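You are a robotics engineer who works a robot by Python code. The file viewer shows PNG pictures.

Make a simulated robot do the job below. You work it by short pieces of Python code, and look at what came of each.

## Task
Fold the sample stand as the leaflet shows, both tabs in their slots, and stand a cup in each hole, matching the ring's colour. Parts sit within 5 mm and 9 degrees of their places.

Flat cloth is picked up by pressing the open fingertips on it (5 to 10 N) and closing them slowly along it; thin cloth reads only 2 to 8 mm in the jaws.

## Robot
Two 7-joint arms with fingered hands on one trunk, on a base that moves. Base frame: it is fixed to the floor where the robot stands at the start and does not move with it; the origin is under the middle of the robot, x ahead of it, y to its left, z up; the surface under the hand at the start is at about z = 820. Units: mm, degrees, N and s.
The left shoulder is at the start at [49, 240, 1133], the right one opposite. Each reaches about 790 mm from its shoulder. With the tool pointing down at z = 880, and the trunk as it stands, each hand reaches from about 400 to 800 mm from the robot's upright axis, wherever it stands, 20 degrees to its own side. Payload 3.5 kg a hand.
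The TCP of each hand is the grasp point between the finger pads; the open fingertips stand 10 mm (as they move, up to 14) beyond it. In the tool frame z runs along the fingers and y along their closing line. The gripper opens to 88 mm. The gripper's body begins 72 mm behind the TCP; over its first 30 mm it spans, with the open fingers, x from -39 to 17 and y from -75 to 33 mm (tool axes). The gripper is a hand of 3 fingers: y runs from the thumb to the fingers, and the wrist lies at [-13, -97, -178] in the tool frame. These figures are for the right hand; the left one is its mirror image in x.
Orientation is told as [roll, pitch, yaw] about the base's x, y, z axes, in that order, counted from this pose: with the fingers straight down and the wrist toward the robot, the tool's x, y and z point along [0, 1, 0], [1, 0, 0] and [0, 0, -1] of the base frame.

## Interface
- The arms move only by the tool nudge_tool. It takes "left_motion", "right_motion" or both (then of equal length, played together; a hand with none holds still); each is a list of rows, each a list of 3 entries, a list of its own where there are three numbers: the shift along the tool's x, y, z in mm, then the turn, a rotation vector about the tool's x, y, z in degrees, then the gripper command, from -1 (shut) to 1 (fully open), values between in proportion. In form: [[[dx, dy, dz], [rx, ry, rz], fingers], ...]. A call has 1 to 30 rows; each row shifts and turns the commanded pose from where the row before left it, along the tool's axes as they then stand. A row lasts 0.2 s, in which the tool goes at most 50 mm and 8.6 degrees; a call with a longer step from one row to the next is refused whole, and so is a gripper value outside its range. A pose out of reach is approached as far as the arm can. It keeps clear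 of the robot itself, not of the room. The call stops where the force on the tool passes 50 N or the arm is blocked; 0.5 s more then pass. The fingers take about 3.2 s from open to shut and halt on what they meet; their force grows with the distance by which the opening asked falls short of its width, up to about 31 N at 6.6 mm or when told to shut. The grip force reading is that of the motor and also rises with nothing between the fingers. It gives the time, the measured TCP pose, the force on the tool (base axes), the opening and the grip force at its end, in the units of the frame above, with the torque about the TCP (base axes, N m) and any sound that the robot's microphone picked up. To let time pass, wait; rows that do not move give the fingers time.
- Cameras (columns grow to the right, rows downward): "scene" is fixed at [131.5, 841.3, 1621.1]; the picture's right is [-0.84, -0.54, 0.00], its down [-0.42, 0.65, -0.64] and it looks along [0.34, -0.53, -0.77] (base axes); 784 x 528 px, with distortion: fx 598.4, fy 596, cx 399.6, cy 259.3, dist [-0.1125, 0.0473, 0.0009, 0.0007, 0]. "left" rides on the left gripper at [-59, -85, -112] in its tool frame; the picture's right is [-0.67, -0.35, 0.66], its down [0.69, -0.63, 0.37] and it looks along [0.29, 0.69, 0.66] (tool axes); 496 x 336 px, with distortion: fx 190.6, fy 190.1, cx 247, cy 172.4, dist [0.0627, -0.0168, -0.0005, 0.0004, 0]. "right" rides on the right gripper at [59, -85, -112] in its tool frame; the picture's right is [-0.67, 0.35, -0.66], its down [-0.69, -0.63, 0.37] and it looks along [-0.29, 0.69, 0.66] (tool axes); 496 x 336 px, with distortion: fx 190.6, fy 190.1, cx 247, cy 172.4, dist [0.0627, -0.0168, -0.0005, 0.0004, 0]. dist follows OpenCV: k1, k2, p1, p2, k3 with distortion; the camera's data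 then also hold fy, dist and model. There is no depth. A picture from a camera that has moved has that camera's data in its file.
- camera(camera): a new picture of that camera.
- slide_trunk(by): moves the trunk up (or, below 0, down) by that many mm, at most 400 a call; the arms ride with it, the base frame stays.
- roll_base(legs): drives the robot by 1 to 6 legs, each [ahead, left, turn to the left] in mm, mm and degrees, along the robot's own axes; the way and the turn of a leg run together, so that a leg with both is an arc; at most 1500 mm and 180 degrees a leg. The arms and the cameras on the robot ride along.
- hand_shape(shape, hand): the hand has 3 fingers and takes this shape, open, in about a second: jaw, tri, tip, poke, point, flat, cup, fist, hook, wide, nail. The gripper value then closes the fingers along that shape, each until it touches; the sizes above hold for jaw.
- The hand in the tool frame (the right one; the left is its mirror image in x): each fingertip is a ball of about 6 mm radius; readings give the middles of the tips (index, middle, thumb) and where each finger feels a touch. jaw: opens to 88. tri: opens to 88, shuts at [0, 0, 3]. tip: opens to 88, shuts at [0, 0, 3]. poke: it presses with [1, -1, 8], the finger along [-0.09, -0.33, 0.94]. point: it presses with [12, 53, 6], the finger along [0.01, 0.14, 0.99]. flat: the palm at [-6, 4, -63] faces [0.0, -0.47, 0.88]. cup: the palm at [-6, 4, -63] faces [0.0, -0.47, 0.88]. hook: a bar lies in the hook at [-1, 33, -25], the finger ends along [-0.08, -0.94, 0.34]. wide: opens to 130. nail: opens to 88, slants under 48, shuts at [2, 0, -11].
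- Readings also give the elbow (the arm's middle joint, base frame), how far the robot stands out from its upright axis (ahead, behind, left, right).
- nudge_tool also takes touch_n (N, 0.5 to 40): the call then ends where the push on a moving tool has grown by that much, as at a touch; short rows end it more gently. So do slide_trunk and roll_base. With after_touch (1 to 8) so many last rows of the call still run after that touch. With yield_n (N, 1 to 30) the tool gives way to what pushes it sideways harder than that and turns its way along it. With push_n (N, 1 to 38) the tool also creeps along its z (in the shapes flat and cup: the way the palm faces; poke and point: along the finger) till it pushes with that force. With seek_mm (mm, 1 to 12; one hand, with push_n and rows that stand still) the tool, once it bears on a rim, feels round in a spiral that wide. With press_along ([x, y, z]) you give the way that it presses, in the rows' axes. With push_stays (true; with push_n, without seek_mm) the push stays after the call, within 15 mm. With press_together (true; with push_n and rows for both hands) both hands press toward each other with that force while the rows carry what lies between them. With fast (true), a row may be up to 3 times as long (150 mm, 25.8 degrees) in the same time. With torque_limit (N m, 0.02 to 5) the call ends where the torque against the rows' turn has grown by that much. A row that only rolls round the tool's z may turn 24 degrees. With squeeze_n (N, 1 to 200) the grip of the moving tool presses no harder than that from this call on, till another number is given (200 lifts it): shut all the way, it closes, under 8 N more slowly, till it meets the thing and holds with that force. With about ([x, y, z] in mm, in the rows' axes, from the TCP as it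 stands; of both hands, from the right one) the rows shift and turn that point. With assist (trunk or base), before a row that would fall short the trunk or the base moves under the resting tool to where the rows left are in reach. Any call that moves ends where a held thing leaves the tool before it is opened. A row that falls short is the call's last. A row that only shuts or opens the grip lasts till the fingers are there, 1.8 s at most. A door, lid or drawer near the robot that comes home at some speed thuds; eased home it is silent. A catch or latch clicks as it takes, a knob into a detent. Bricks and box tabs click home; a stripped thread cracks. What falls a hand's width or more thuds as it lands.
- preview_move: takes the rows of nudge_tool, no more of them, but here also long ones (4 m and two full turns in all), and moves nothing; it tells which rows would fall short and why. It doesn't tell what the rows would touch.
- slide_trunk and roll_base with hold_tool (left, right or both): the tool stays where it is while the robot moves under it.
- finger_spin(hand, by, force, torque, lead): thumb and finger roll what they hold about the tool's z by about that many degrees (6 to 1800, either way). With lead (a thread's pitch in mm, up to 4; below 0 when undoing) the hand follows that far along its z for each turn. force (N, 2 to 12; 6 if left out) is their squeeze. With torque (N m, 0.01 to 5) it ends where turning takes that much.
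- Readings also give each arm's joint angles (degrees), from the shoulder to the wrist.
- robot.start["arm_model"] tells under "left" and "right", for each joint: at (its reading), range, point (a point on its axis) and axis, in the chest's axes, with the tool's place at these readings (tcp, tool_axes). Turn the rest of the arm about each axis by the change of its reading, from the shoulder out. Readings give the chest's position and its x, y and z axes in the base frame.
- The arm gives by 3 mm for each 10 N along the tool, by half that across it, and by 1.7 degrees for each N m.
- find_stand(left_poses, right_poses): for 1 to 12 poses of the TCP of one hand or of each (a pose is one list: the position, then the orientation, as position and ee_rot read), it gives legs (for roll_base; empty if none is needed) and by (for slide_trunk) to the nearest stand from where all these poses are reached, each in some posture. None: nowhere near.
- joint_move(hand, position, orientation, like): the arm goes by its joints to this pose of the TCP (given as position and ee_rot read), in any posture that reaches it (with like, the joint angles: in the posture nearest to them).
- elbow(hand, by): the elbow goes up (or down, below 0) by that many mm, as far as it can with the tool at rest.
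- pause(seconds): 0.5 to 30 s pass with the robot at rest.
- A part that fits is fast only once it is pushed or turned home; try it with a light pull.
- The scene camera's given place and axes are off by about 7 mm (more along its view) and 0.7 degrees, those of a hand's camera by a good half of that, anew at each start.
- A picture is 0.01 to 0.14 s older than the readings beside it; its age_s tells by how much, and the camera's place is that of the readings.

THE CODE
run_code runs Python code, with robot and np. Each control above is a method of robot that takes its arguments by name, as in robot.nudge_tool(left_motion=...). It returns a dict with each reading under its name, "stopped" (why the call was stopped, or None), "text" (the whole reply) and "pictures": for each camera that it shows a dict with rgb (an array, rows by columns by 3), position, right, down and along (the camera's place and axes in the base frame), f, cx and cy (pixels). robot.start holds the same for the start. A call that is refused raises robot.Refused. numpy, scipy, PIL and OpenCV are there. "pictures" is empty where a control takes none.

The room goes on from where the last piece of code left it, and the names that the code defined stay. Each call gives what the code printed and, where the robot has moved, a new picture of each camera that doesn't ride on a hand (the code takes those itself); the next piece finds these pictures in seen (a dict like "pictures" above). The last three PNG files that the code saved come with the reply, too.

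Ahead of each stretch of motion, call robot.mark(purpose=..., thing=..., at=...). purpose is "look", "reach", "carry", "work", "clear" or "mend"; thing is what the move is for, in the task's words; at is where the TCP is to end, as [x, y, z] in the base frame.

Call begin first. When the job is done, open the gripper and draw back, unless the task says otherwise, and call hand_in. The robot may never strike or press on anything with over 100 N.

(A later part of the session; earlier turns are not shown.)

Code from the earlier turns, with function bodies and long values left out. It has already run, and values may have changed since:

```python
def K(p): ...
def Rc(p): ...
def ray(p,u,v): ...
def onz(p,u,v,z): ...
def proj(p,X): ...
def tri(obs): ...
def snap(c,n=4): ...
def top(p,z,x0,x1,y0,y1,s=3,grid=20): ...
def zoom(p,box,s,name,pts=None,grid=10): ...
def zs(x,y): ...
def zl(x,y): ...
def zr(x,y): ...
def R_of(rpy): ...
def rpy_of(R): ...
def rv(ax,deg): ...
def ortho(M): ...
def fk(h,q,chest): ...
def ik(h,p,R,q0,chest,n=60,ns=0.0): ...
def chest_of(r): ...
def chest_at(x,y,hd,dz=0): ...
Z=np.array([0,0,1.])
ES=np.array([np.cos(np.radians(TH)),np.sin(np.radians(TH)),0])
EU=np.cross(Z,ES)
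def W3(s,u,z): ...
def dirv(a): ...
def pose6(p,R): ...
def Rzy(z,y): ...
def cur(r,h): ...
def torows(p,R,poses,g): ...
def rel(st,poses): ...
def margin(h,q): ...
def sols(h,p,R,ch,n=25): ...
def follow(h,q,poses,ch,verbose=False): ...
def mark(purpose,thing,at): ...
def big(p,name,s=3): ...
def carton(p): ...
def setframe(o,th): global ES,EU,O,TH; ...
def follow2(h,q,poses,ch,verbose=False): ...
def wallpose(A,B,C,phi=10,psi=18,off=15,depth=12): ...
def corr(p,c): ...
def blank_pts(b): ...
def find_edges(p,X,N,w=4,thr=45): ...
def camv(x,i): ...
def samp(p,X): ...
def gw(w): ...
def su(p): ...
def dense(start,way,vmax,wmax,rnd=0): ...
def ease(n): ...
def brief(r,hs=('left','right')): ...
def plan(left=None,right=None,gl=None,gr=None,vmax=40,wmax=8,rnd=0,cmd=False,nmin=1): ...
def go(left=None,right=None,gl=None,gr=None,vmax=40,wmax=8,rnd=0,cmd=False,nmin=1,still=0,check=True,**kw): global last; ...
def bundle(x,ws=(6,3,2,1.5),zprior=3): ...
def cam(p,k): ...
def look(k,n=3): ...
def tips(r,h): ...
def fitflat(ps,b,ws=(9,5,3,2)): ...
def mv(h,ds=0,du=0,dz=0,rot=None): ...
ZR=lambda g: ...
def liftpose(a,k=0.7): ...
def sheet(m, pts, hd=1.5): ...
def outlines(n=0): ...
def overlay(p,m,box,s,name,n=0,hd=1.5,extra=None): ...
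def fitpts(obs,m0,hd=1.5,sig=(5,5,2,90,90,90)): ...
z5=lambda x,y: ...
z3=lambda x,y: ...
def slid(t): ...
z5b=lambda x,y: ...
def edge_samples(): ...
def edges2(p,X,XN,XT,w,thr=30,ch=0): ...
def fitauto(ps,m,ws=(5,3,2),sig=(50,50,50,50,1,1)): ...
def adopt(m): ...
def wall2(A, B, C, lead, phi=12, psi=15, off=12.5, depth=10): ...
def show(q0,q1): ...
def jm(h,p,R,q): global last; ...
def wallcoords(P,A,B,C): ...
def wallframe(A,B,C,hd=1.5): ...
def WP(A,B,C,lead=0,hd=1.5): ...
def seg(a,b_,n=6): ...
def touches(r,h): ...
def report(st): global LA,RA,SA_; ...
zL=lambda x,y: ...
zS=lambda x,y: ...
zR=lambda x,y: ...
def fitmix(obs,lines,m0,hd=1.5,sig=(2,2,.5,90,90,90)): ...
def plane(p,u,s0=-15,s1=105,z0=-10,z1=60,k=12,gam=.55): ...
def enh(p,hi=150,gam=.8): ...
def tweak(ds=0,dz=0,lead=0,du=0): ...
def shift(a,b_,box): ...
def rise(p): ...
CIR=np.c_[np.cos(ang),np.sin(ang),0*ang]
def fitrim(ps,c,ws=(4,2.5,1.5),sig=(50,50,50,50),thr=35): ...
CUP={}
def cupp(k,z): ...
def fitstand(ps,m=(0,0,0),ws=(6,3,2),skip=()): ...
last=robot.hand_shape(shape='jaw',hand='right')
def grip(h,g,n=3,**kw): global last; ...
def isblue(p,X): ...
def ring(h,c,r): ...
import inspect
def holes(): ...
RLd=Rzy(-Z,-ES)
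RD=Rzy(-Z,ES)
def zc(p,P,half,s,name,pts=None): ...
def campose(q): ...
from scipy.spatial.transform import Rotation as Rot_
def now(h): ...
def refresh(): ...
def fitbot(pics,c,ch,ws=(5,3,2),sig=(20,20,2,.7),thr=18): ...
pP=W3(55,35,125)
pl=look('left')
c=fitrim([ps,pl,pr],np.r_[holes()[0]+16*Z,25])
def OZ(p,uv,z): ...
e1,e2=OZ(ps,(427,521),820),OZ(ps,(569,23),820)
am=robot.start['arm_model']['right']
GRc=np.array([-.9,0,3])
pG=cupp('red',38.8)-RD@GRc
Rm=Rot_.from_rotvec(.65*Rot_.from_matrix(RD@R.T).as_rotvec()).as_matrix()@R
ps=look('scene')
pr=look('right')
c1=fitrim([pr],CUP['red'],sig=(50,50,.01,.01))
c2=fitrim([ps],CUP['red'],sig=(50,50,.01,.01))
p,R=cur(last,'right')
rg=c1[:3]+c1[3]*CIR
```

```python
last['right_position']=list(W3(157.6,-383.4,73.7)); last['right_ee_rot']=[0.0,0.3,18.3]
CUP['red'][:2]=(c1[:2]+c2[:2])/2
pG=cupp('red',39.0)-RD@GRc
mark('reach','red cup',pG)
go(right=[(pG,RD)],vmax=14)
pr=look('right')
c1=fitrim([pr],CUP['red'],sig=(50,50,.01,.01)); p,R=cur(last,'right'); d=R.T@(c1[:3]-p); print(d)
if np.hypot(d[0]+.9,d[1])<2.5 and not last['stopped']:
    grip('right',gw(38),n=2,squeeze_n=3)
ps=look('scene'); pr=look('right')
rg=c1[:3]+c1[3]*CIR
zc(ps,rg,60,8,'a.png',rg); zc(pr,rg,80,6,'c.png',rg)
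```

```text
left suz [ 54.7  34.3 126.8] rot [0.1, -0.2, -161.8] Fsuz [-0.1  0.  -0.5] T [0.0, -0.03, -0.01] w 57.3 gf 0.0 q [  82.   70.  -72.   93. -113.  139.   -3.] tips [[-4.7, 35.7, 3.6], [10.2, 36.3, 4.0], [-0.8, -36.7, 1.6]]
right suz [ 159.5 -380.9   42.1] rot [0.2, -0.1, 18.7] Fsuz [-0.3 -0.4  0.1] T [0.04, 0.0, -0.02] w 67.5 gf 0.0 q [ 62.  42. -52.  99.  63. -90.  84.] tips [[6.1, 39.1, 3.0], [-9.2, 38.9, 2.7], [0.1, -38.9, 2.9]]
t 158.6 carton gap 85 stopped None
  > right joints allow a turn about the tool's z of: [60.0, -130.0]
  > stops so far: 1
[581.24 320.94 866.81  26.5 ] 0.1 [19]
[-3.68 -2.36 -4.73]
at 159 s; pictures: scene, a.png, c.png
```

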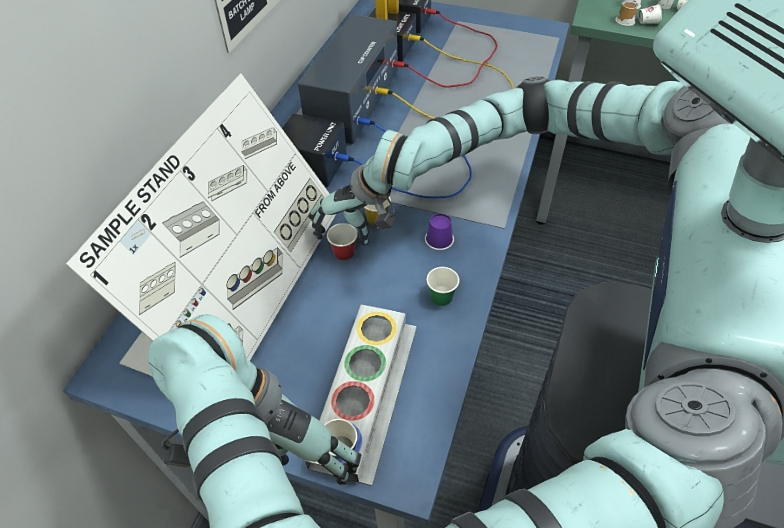

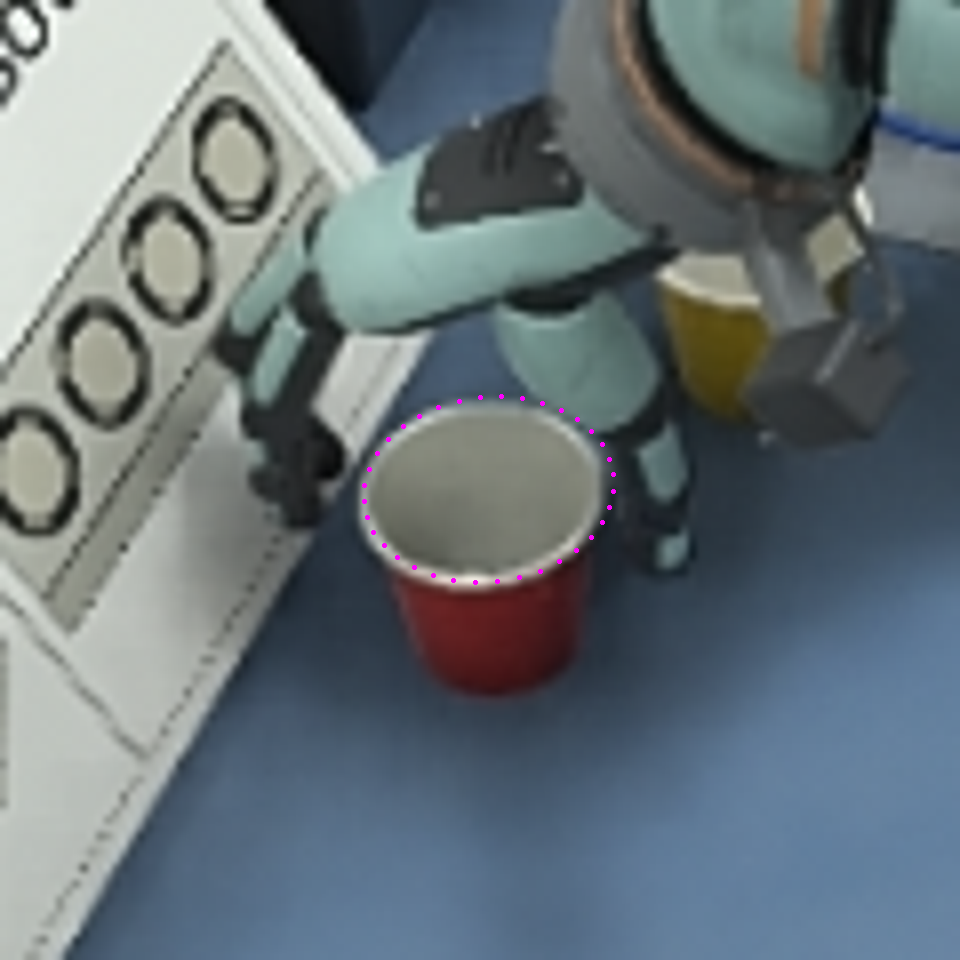

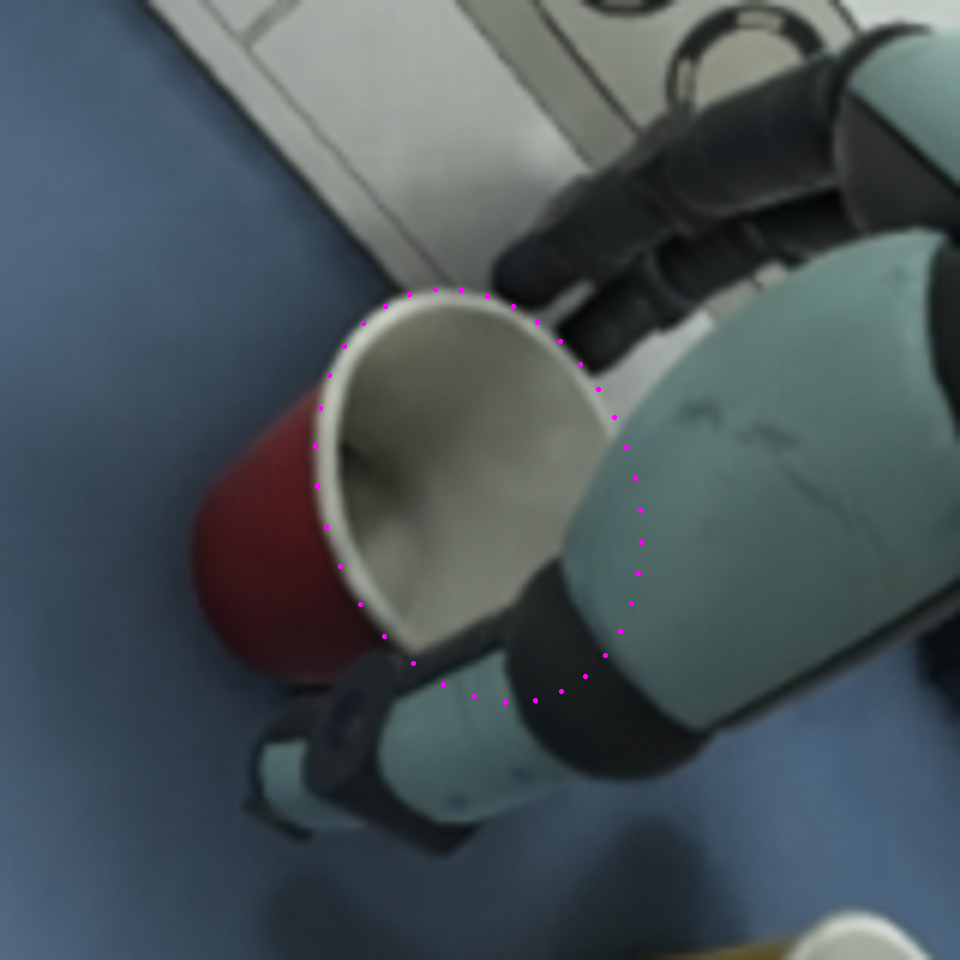

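```python
def incam(h,pic,c):
    # place of point c in the tool frame, through the hand picture's own pose
    p,R=now(h); return R.T@(c[:3]-p)
pr=look('right'); ps=look('scene')
c1=fitrim([pr],CUP['red'],sig=(50,50,.01,.01)); c2=fitrim([ps],CUP['red'],sig=(50,50,.01,.01))
d=incam('right',pr,c1); print(d,su(now('right')[0]))
if np.hypot(d[0]+.9,d[1])<2.5:
    grip('right',gw(38),n=2,squeeze_n=3)
    ps=look('scene'); pr=look('right')
rg=c1[:3]+c1[3]*CIR
zc(ps,rg,60,8,'a.png',rg); zc(pr,rg,80,6,'c.png',rg)
```

```text
[581.24 320.94 866.81  26.5 ] 0.1 [19]
[581.79 323.04 866.81  26.5 ] 0.1 [36]
[-0.65 -0.51 -6.8 ] [ 157.63 -383.91   40.02]
right suz [ 159.4 -380.8   42.1] rot [0.2, -0.1, 18.7] Fsuz [ 0.3  0.5 -0.3] T [0.0, -0.02, -0.01] w 40.0 gf 3.0 q [ 62.  42. -52.  99.  63. -90.  84.] tips [[4.7, 24.0, 4.4], [-9.2, 23.8, 3.5], [0.2, -29.0, 3.2]]
t 160.1 carton gap 85 stopped None
  > left_mean force: [-0.05, -0.2, 0.2]
  > right_mean force: [-0.07, -0.01, 0.05]
  > right_touch: [[5.0, 20.5, -0.3], [-7.5, 18.8, 1.8], [-0.1, -24.7, -1.2]]
  > right joints allow a turn about the tool's z of: [60.0, -130.0]
  > stops so far: 1
at 160 s; pictures: scene, a.png, c.png
```

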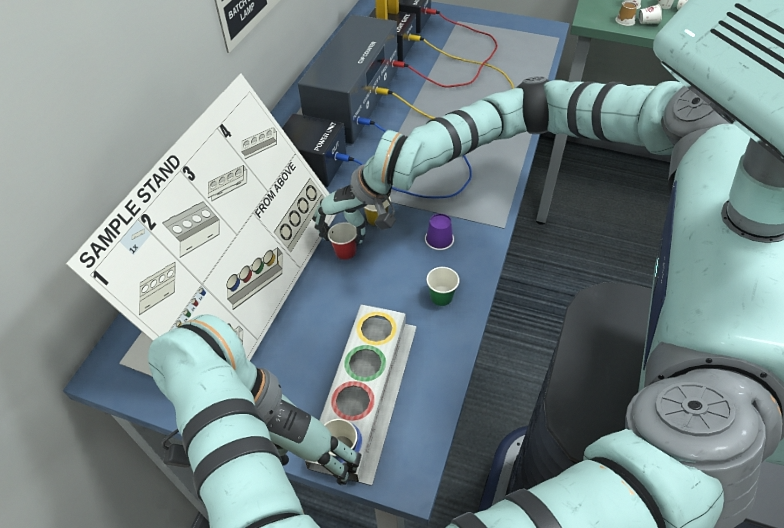

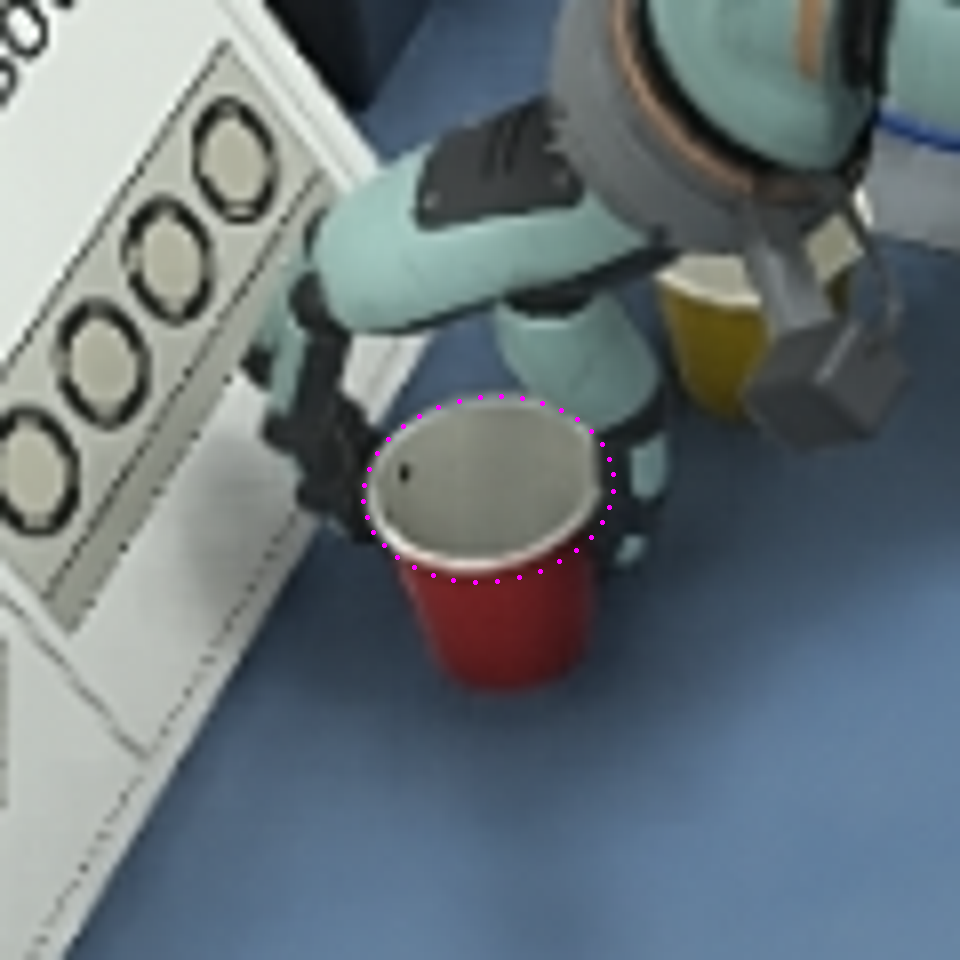

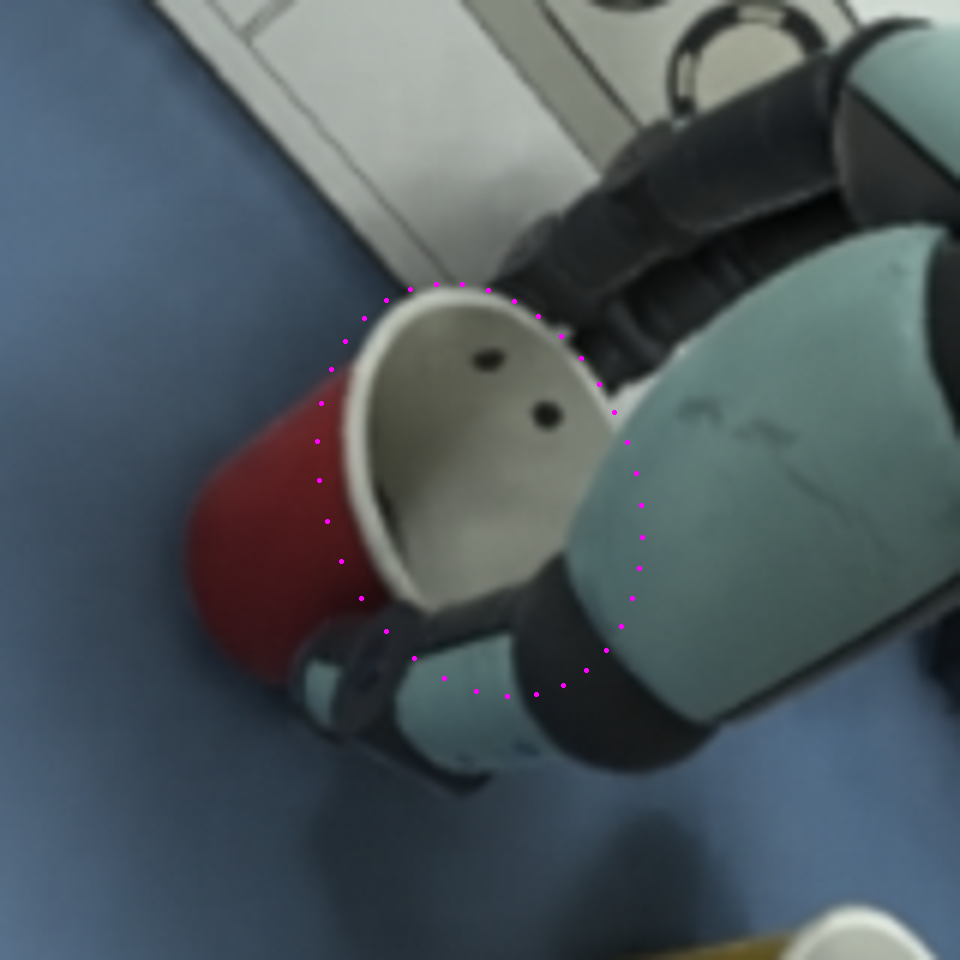

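```python
def avgpose(h):
    p,R=cur(last,h); q,Q=now(h); last[h+'_position']=[float(v) for v in ((p+q)/2).round(2)]
    print(h,'read',su(p).round(1),'cam',su(q).round(1))
avgpose('right')
p,R=cur(last,'right')
pT=W3(54.4,-99.4,86)-RD@np.array([-1,-2,0])
mark('carry','red cup',pT-42*Z)
go(right=[(p+62*Z-8*ES,RD),(pT+22*Z,RD),(pT,RD)],vmax=32,rnd=22,still=1)
avgpose('right')
ps=look('scene'); pl=look('left'); pr=look('right')
p,R=cur(last,'right')
cb=fitbot([ps,pl,pr],np.r_[p+R@np.array([0,-2,41]),16.5],lambda a:a[...,0]-a[...,1])
print('in tool',R.T@(cb[:3]-p))
m=fitstand([ps,pl,pr],(0,0,0),skip=(0,)); m=fitstand([pr],(0,0,0),skip=(0,))
cr=fitrim([ps,pl,pr],np.r_[p+R@np.array([-1,-2,-6]),24.5]); print('rim',su(cr[:3]))
rg=np.r_[cb[:3]+cb[3]*CIR,cr[:3]+cr[3]*CIR,holes()[1]+23.2*CIR]
zc(ps,rg,60,8,'a.png',rg); zc(pl,rg,60,8,'b.png',rg); zc(pr,rg,80,6,'c.png',rg)
```

```text
right read [ 159.4 -380.8   42.1] cam [ 157.6 -383.7   40. ]
left suz [ 54.8  34.8 126.6] rot [0.1, -0.2, -161.8] Fsuz [ 0.1  0.5 -0.3] T [0.0, -0.02, 0.02] w 57.3 gf 0.0 q [  82.   70.  -72.   93. -113.  139.   -3.] tips [[-4.7, 35.7, 3.6], [10.2, 36.3, 4.0], [-0.8, -36.7, 1.6]]
right suz [ 57.1 -95.8  86. ] rot [0.1, 0.0, 18.2] Fsuz [ 0.3 -0.4  0.4] T [0.0, -0.02, -0.01] w 38.1 gf 0.9 q [  83.    2.  -66.   88.   74. -122.  126.] tips [[5.4, 22.8, 3.8], [-8.8, 23.1, 4.2], [-0.2, -29.9, 2.0]]
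t 163.8 carton gap 85 stopped None
  > right_touch: [[5.7, 19.0, 0.8], [-8.2, 18.2, 3.4], [0.1, -25.5, -0.5]]
  > right joints allow a turn about the tool's z of: [40.0, -140.0]
  > stops so far: 1
right read [ 57.1 -95.8  86. ] cam [ 55.8 -96.2  85.5]
bottom [ 52.1 -95.5  49.3] 17.8 0.21 [12, 13, 12]
in tool [ 0.41 -4.32 36.44]
stand [ 0.25  0.33 -0.27] 0.32 [48, 43, 84]
stand [ 0.21  0.81 -0.33] 0.39 [85]
[393.55 562.12 915.06  23.92] 0.43 [30, 27, 15]
rim [ 55.2  -96.49  95.06]
at 164 s; pictures: scene, a.png, b.png, c.png
```

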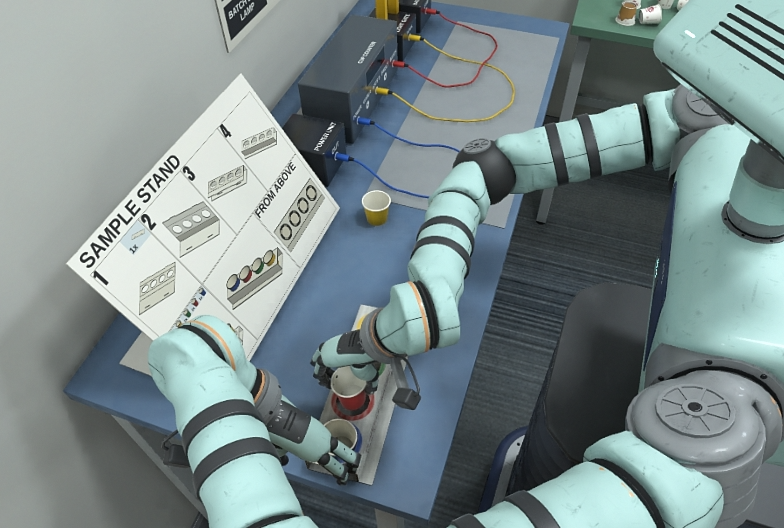

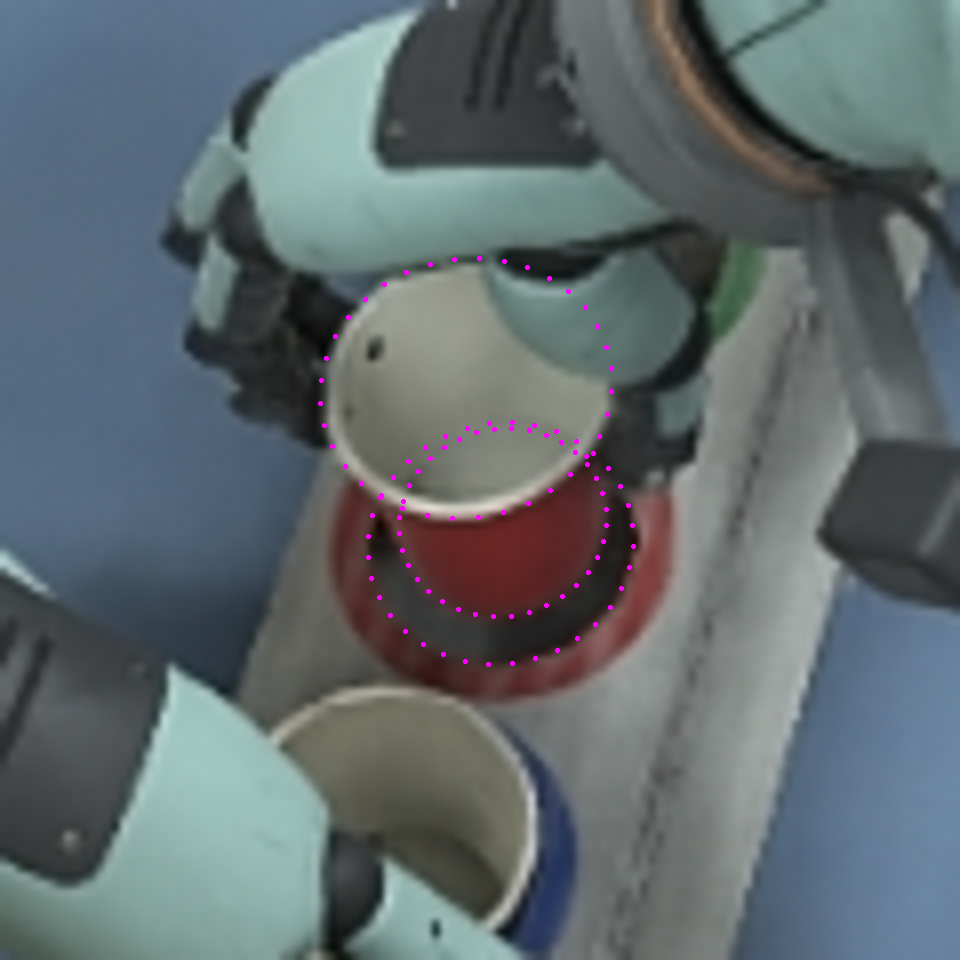

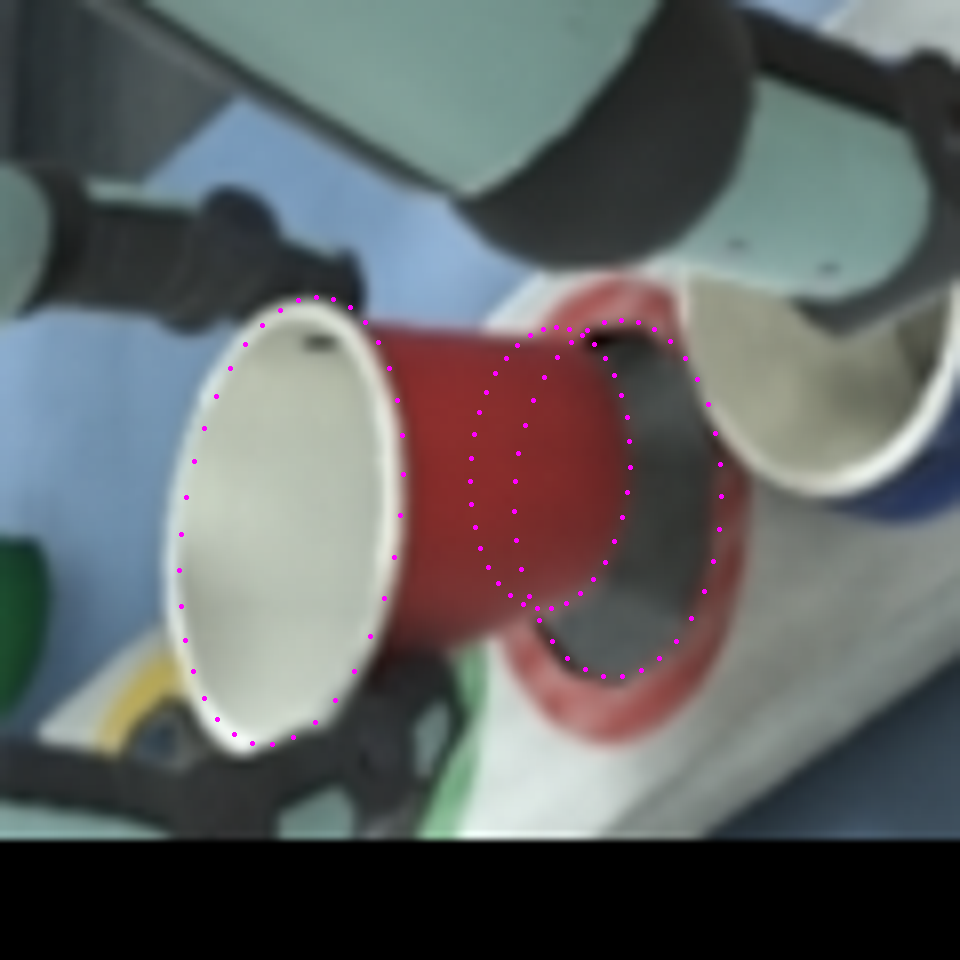

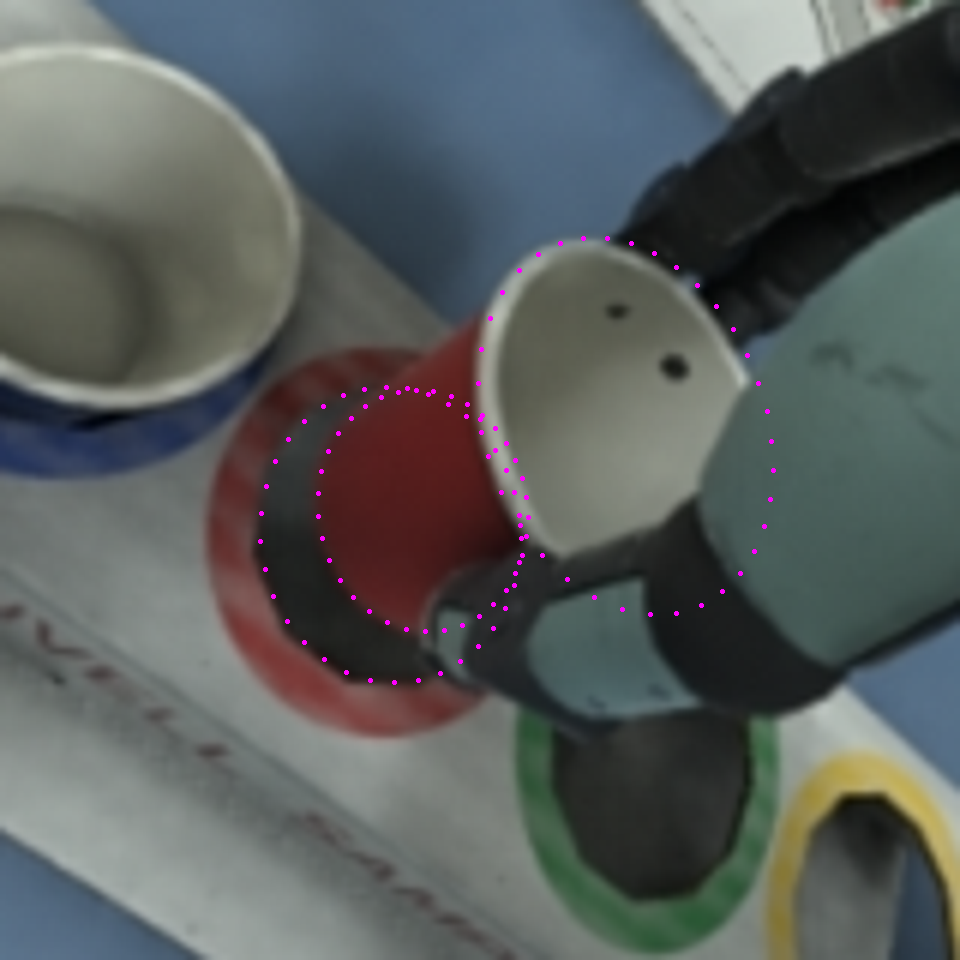

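```python
Rt=rv(-EU,3)@RD
pE=W3(56.4,-98.0,43.9)
mark('carry','red cup',pE)
go(right=[(W3(56.4,-98.0,72),Rt),(pE,Rt)],vmax=10,rnd=3,still=2)
avgpose('right')
ps=look('scene'); pl=look('left'); pr=look('right')
m=fitstand([ps,pl],(0,0,0),skip=(0,1))
rg=np.r_[holes()[1]+16*Z+25*CIR,holes()[1]+23.2*CIR]
zc(ps,rg,60,8,'a.png',rg); zc(pl,rg,60,8,'b.png',rg); zc(pr,rg,80,6,'c.png',rg)
```

```text
left suz [ 54.8  34.8 126.6] rot [0.1, -0.2, -161.8] Fsuz [-0.3 -0.4  0.3] T [-0.01, 0.01, -0.02] w 57.3 gf 0.0 q [  82.   70.  -72.   93. -113.  139.   -3.] tips [[-4.7, 35.7, 3.6], [10.2, 36.3, 4.0], [-0.8, -36.7, 1.6]]
right suz [  58.3 -100.3   44.4] rot [0.0, -3.1, 18.6] Fsuz [-0.5  0.3  0.5] T [-0.01, -0.03, -0.03] w 38.6 gf 2.3 q [  79.    3.  -71.   88.   64. -115.  125.] tips [[5.4, 21.8, 3.3], [-8.9, 21.8, 3.3], [0.5, -29.1, 1.7]]
t 165.8 carton gap 85 stopped None
  > left_mean force: [-0.23, 0.14, -0.05]
  > right_mean force: [0.19, -0.19, 0.12]
  > right_touch: [[3.7, 18.0, 2.5], [-8.7, 18.0, 1.9], [0.5, -25.5, -1.0]]
  > right joints allow a turn about the tool's z of: [40.0, -150.0]
  > stops so far: 1
right read [  58.3 -100.3   44.4] cam [  56.3 -101.1   44.8]
stand [ 0.52 -0.33 -0.27] 0.21 [56, 32]
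at 166 s; pictures: scene, a.png, b.png, c.png
```

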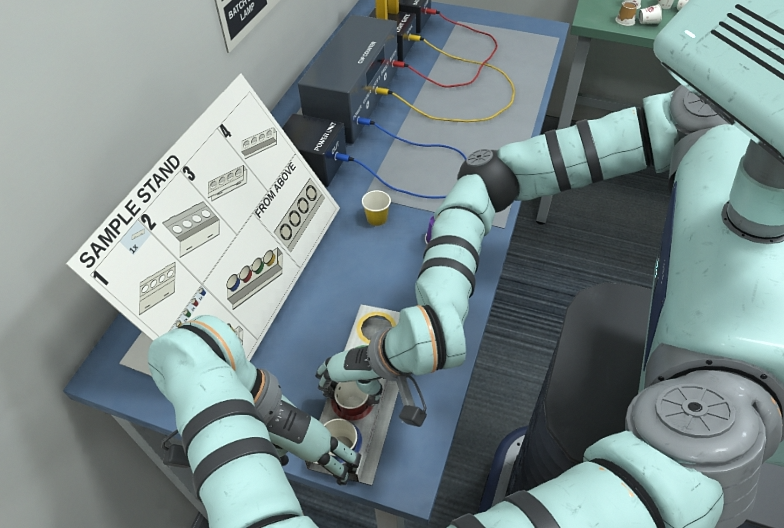

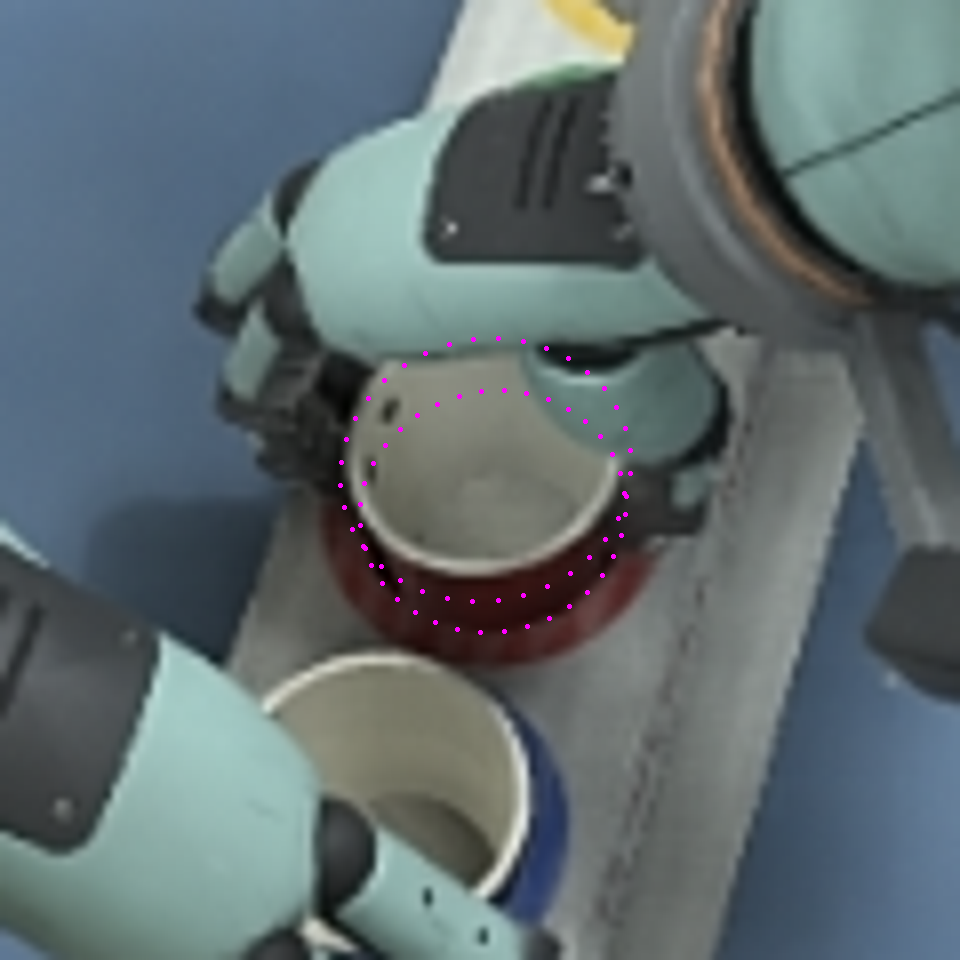

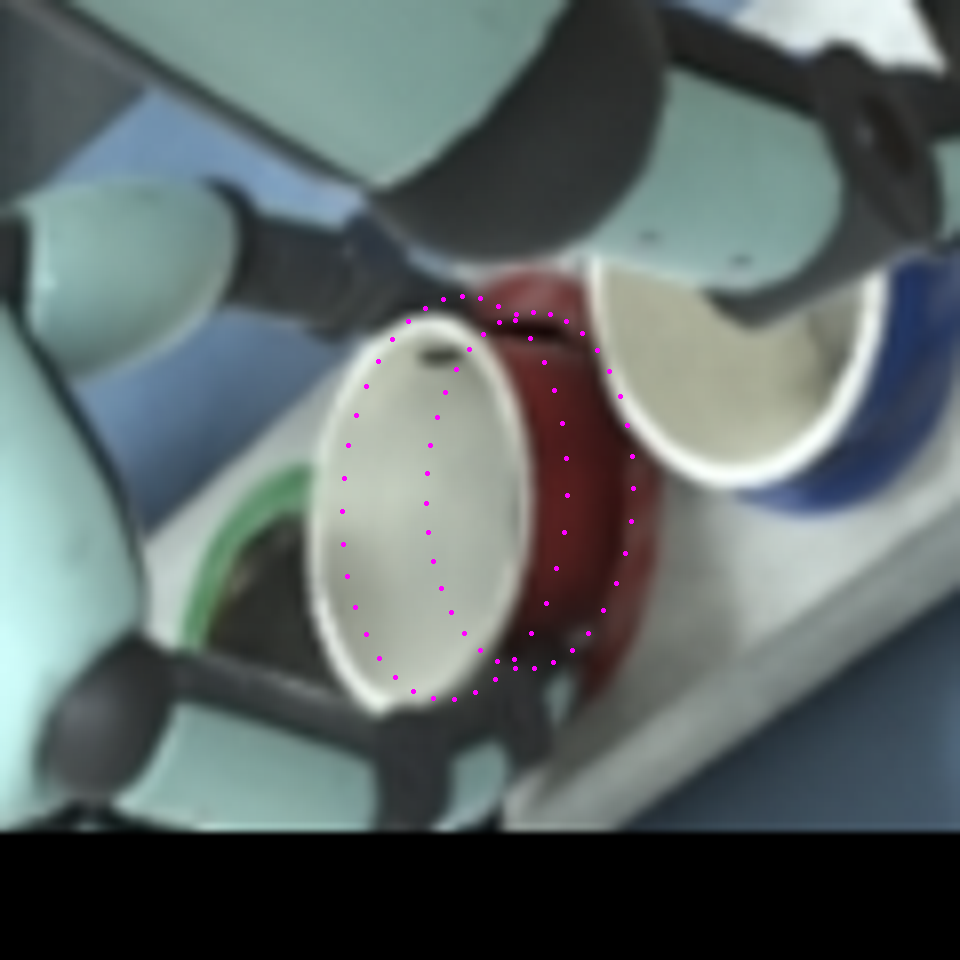

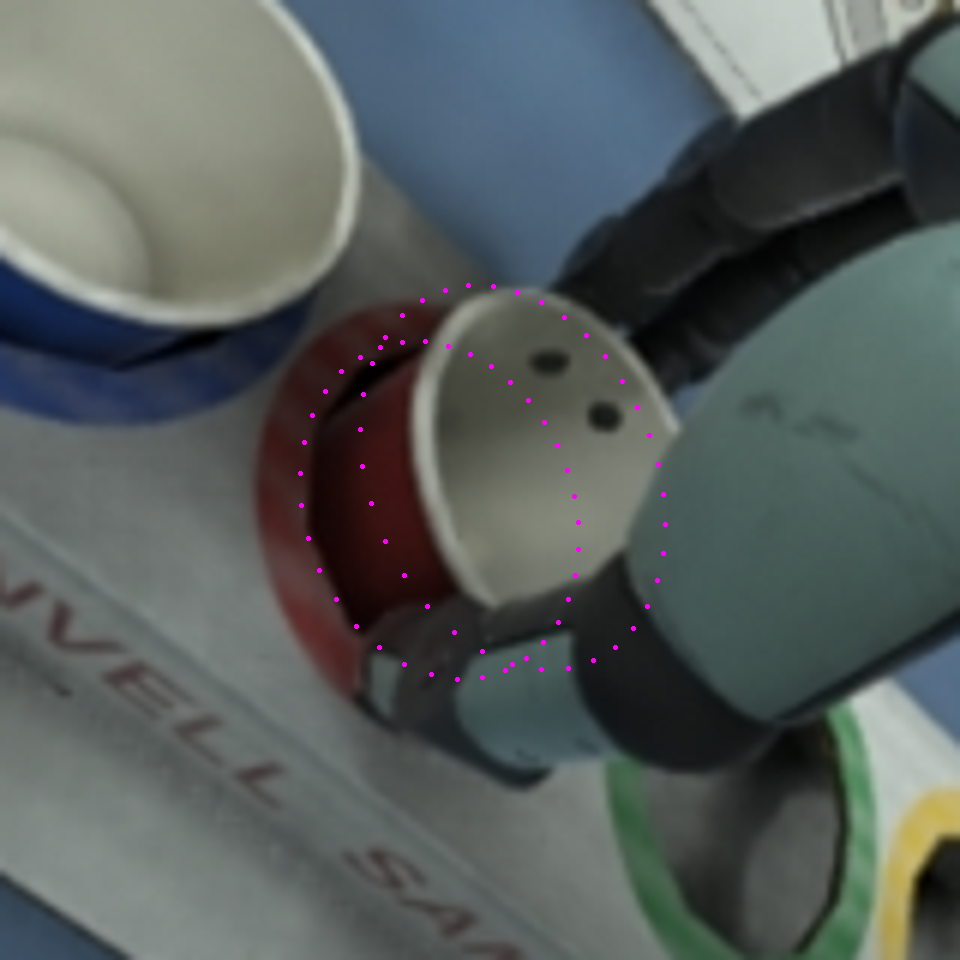

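```python
p,R=cur(last,'right')
mark('clear','red cup',p+45*Z)
grip('right',gw(66),n=1)
avgpose('right')
ps=look('scene'); pl=look('left'); pr=look('right')
cr=fitrim([ps,pl,pr],np.r_[holes()[1]+16*Z,26.5]); print('rim',su(cr[:3]))
rg=np.r_[holes()[1]+16*Z+26.5*CIR]
zc(ps,rg,60,8,'a.png',rg); zc(pl,rg,60,8,'b.png',rg); zc(pr,rg,80,6,'c.png',rg)
```

```text
right suz [  58.4 -100.3   44.5] rot [0.0, -3.1, 18.6] Fsuz [ 0.4  0.7 -0.3] T [0.0, -0.02, 0.02] w 67.1 gf 0.1 q [  79.    3.  -71.   88.   64. -115.  125.] tips [[4.7, 37.5, 2.3], [-10.2, 38.4, 3.0], [0.1, -40.0, 2.3]]
t 167.1 carton gap 85 stopped None
  > left_mean force: [0.06, -0.37, 0.02]
  > right_mean force: [0.18, 0.44, 0.01]
  > right joints allow a turn about the tool's z of: [40.0, -150.0]
  > stops so far: 1
right read [  58.4 -100.3   44.5] cam [  56.3 -101.    44.9]
[394.67 558.89 869.87  26.62] 0.25 [21, 31, 17]
rim [ 55.24 -99.91  49.87]
at 167 s; pictures: scene, a.png, b.png, c.png
```

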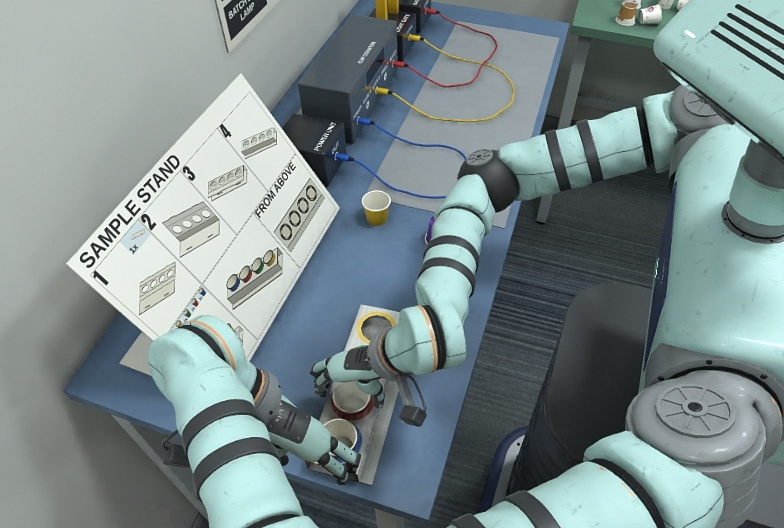

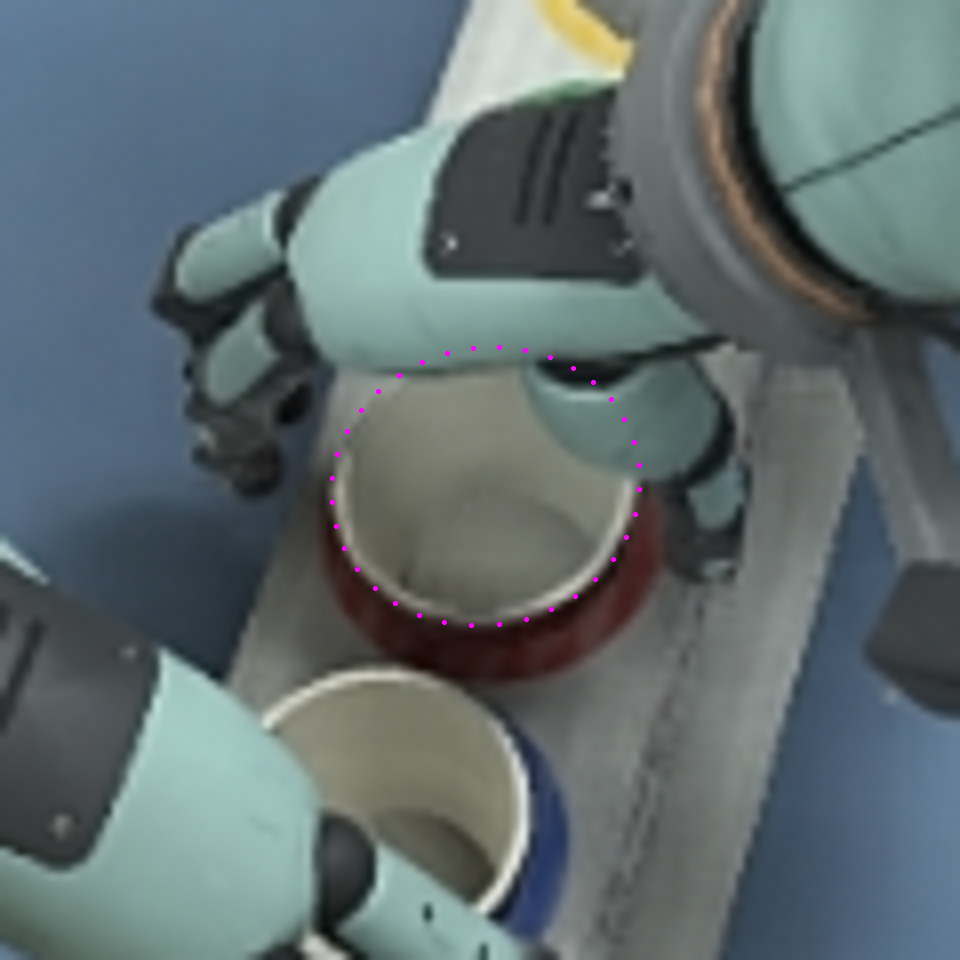

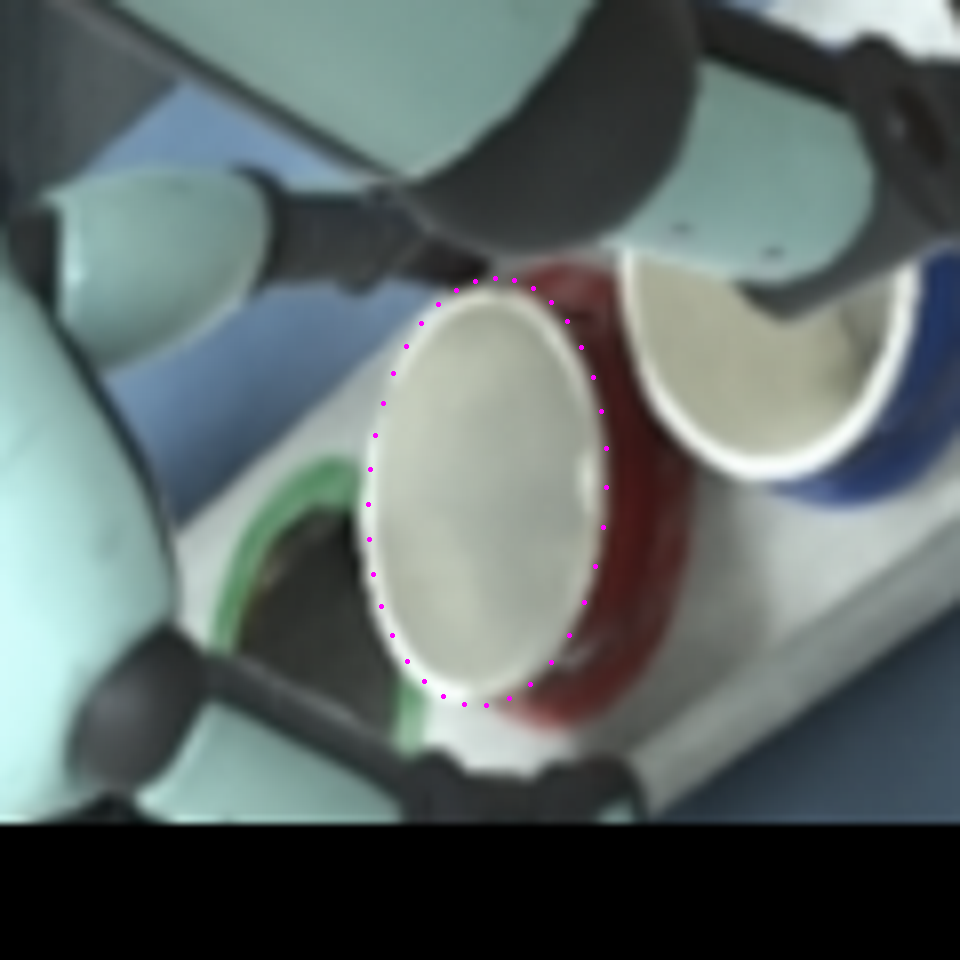

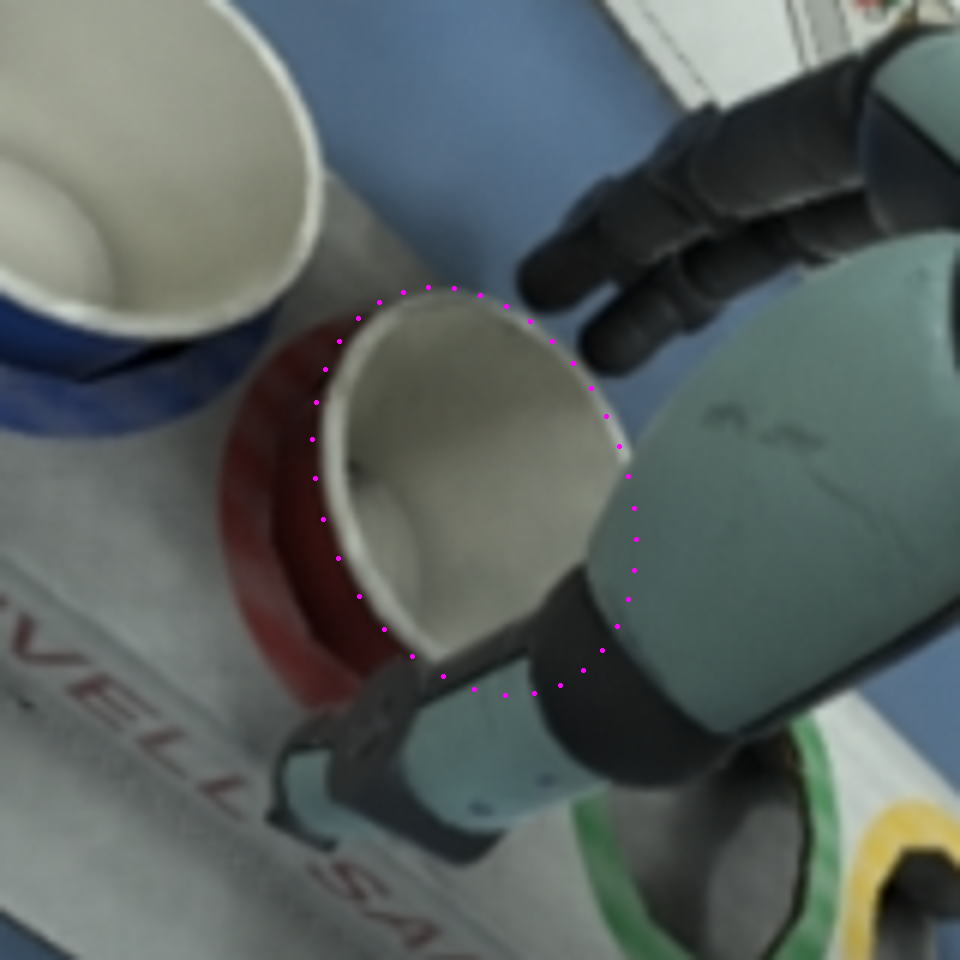

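```python
GRc=np.array([-.9,-1,3])
pG=cupp('green',39.8)-RD@GRc
mark('reach','green cup',pG)
p,R=cur(last,'right')
go(right=[(p+48*Z,R),(pG+55*Z,RD),(pG+26*Z,RD)],vmax=32,rnd=16,still=1)
avgpose('right'); print(last['right_elbow'])
ps=look('scene'); pr=look('right')
c1=fitrim([pr],CUP['green'],sig=(50,50,.01,.01)); c2=fitrim([ps],CUP['green'],sig=(50,50,.01,.01))
print(incam('right',pr,c1),incam('right',pr,c2))
rg=c1[:3]+c1[3]*CIR
zc(ps,rg,60,8,'a.png',rg); zc(pr,rg,80,6,'c.png',rg)
```

```text
left suz [ 54.7  34.5 126.7] rot [0.1, -0.2, -161.8] Fsuz [-0.6 -0.   1. ] T [-0.01, -0.02, 0.02] w 57.3 gf 0.2 q [  82.   70.  -72.   93. -113.  139.   -4.] tips [[-4.7, 35.7, 3.6], [10.2, 36.3, 4.0], [-0.8, -36.7, 1.6]]
right suz [ -25.9 -327.    69.3] rot [-0.2, -0.2, 18.3] Fsuz [0.7 0.5 0.4] T [0.0, 0.01, -0.01] w 67.2 gf 0.1 q [  62.   43.  -63.  138.   77. -129.  132.] tips [[5.6, 39.1, 2.8], [-9.8, 38.6, 3.7], [0.1, -40.0, 2.3]]
t 170.9 carton gap 85 stopped None
  > right joints allow a turn about the tool's z of: [20.0, -330.0]
  > stops so far: 1
right read [ -25.9 -327.    69.3] cam [ -27.2 -326.8   68.4]
[383.5, 5.8, 1017.6]
[389.21 316.6  866.79  26.25] 0.09 [27]
[389.38 316.47 866.79  26.25] 0.1 [36]
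[-1.27  0.62 21.59] [-1.44  0.75 21.59]
at 171 s; pictures: scene, a.png, c.png
```

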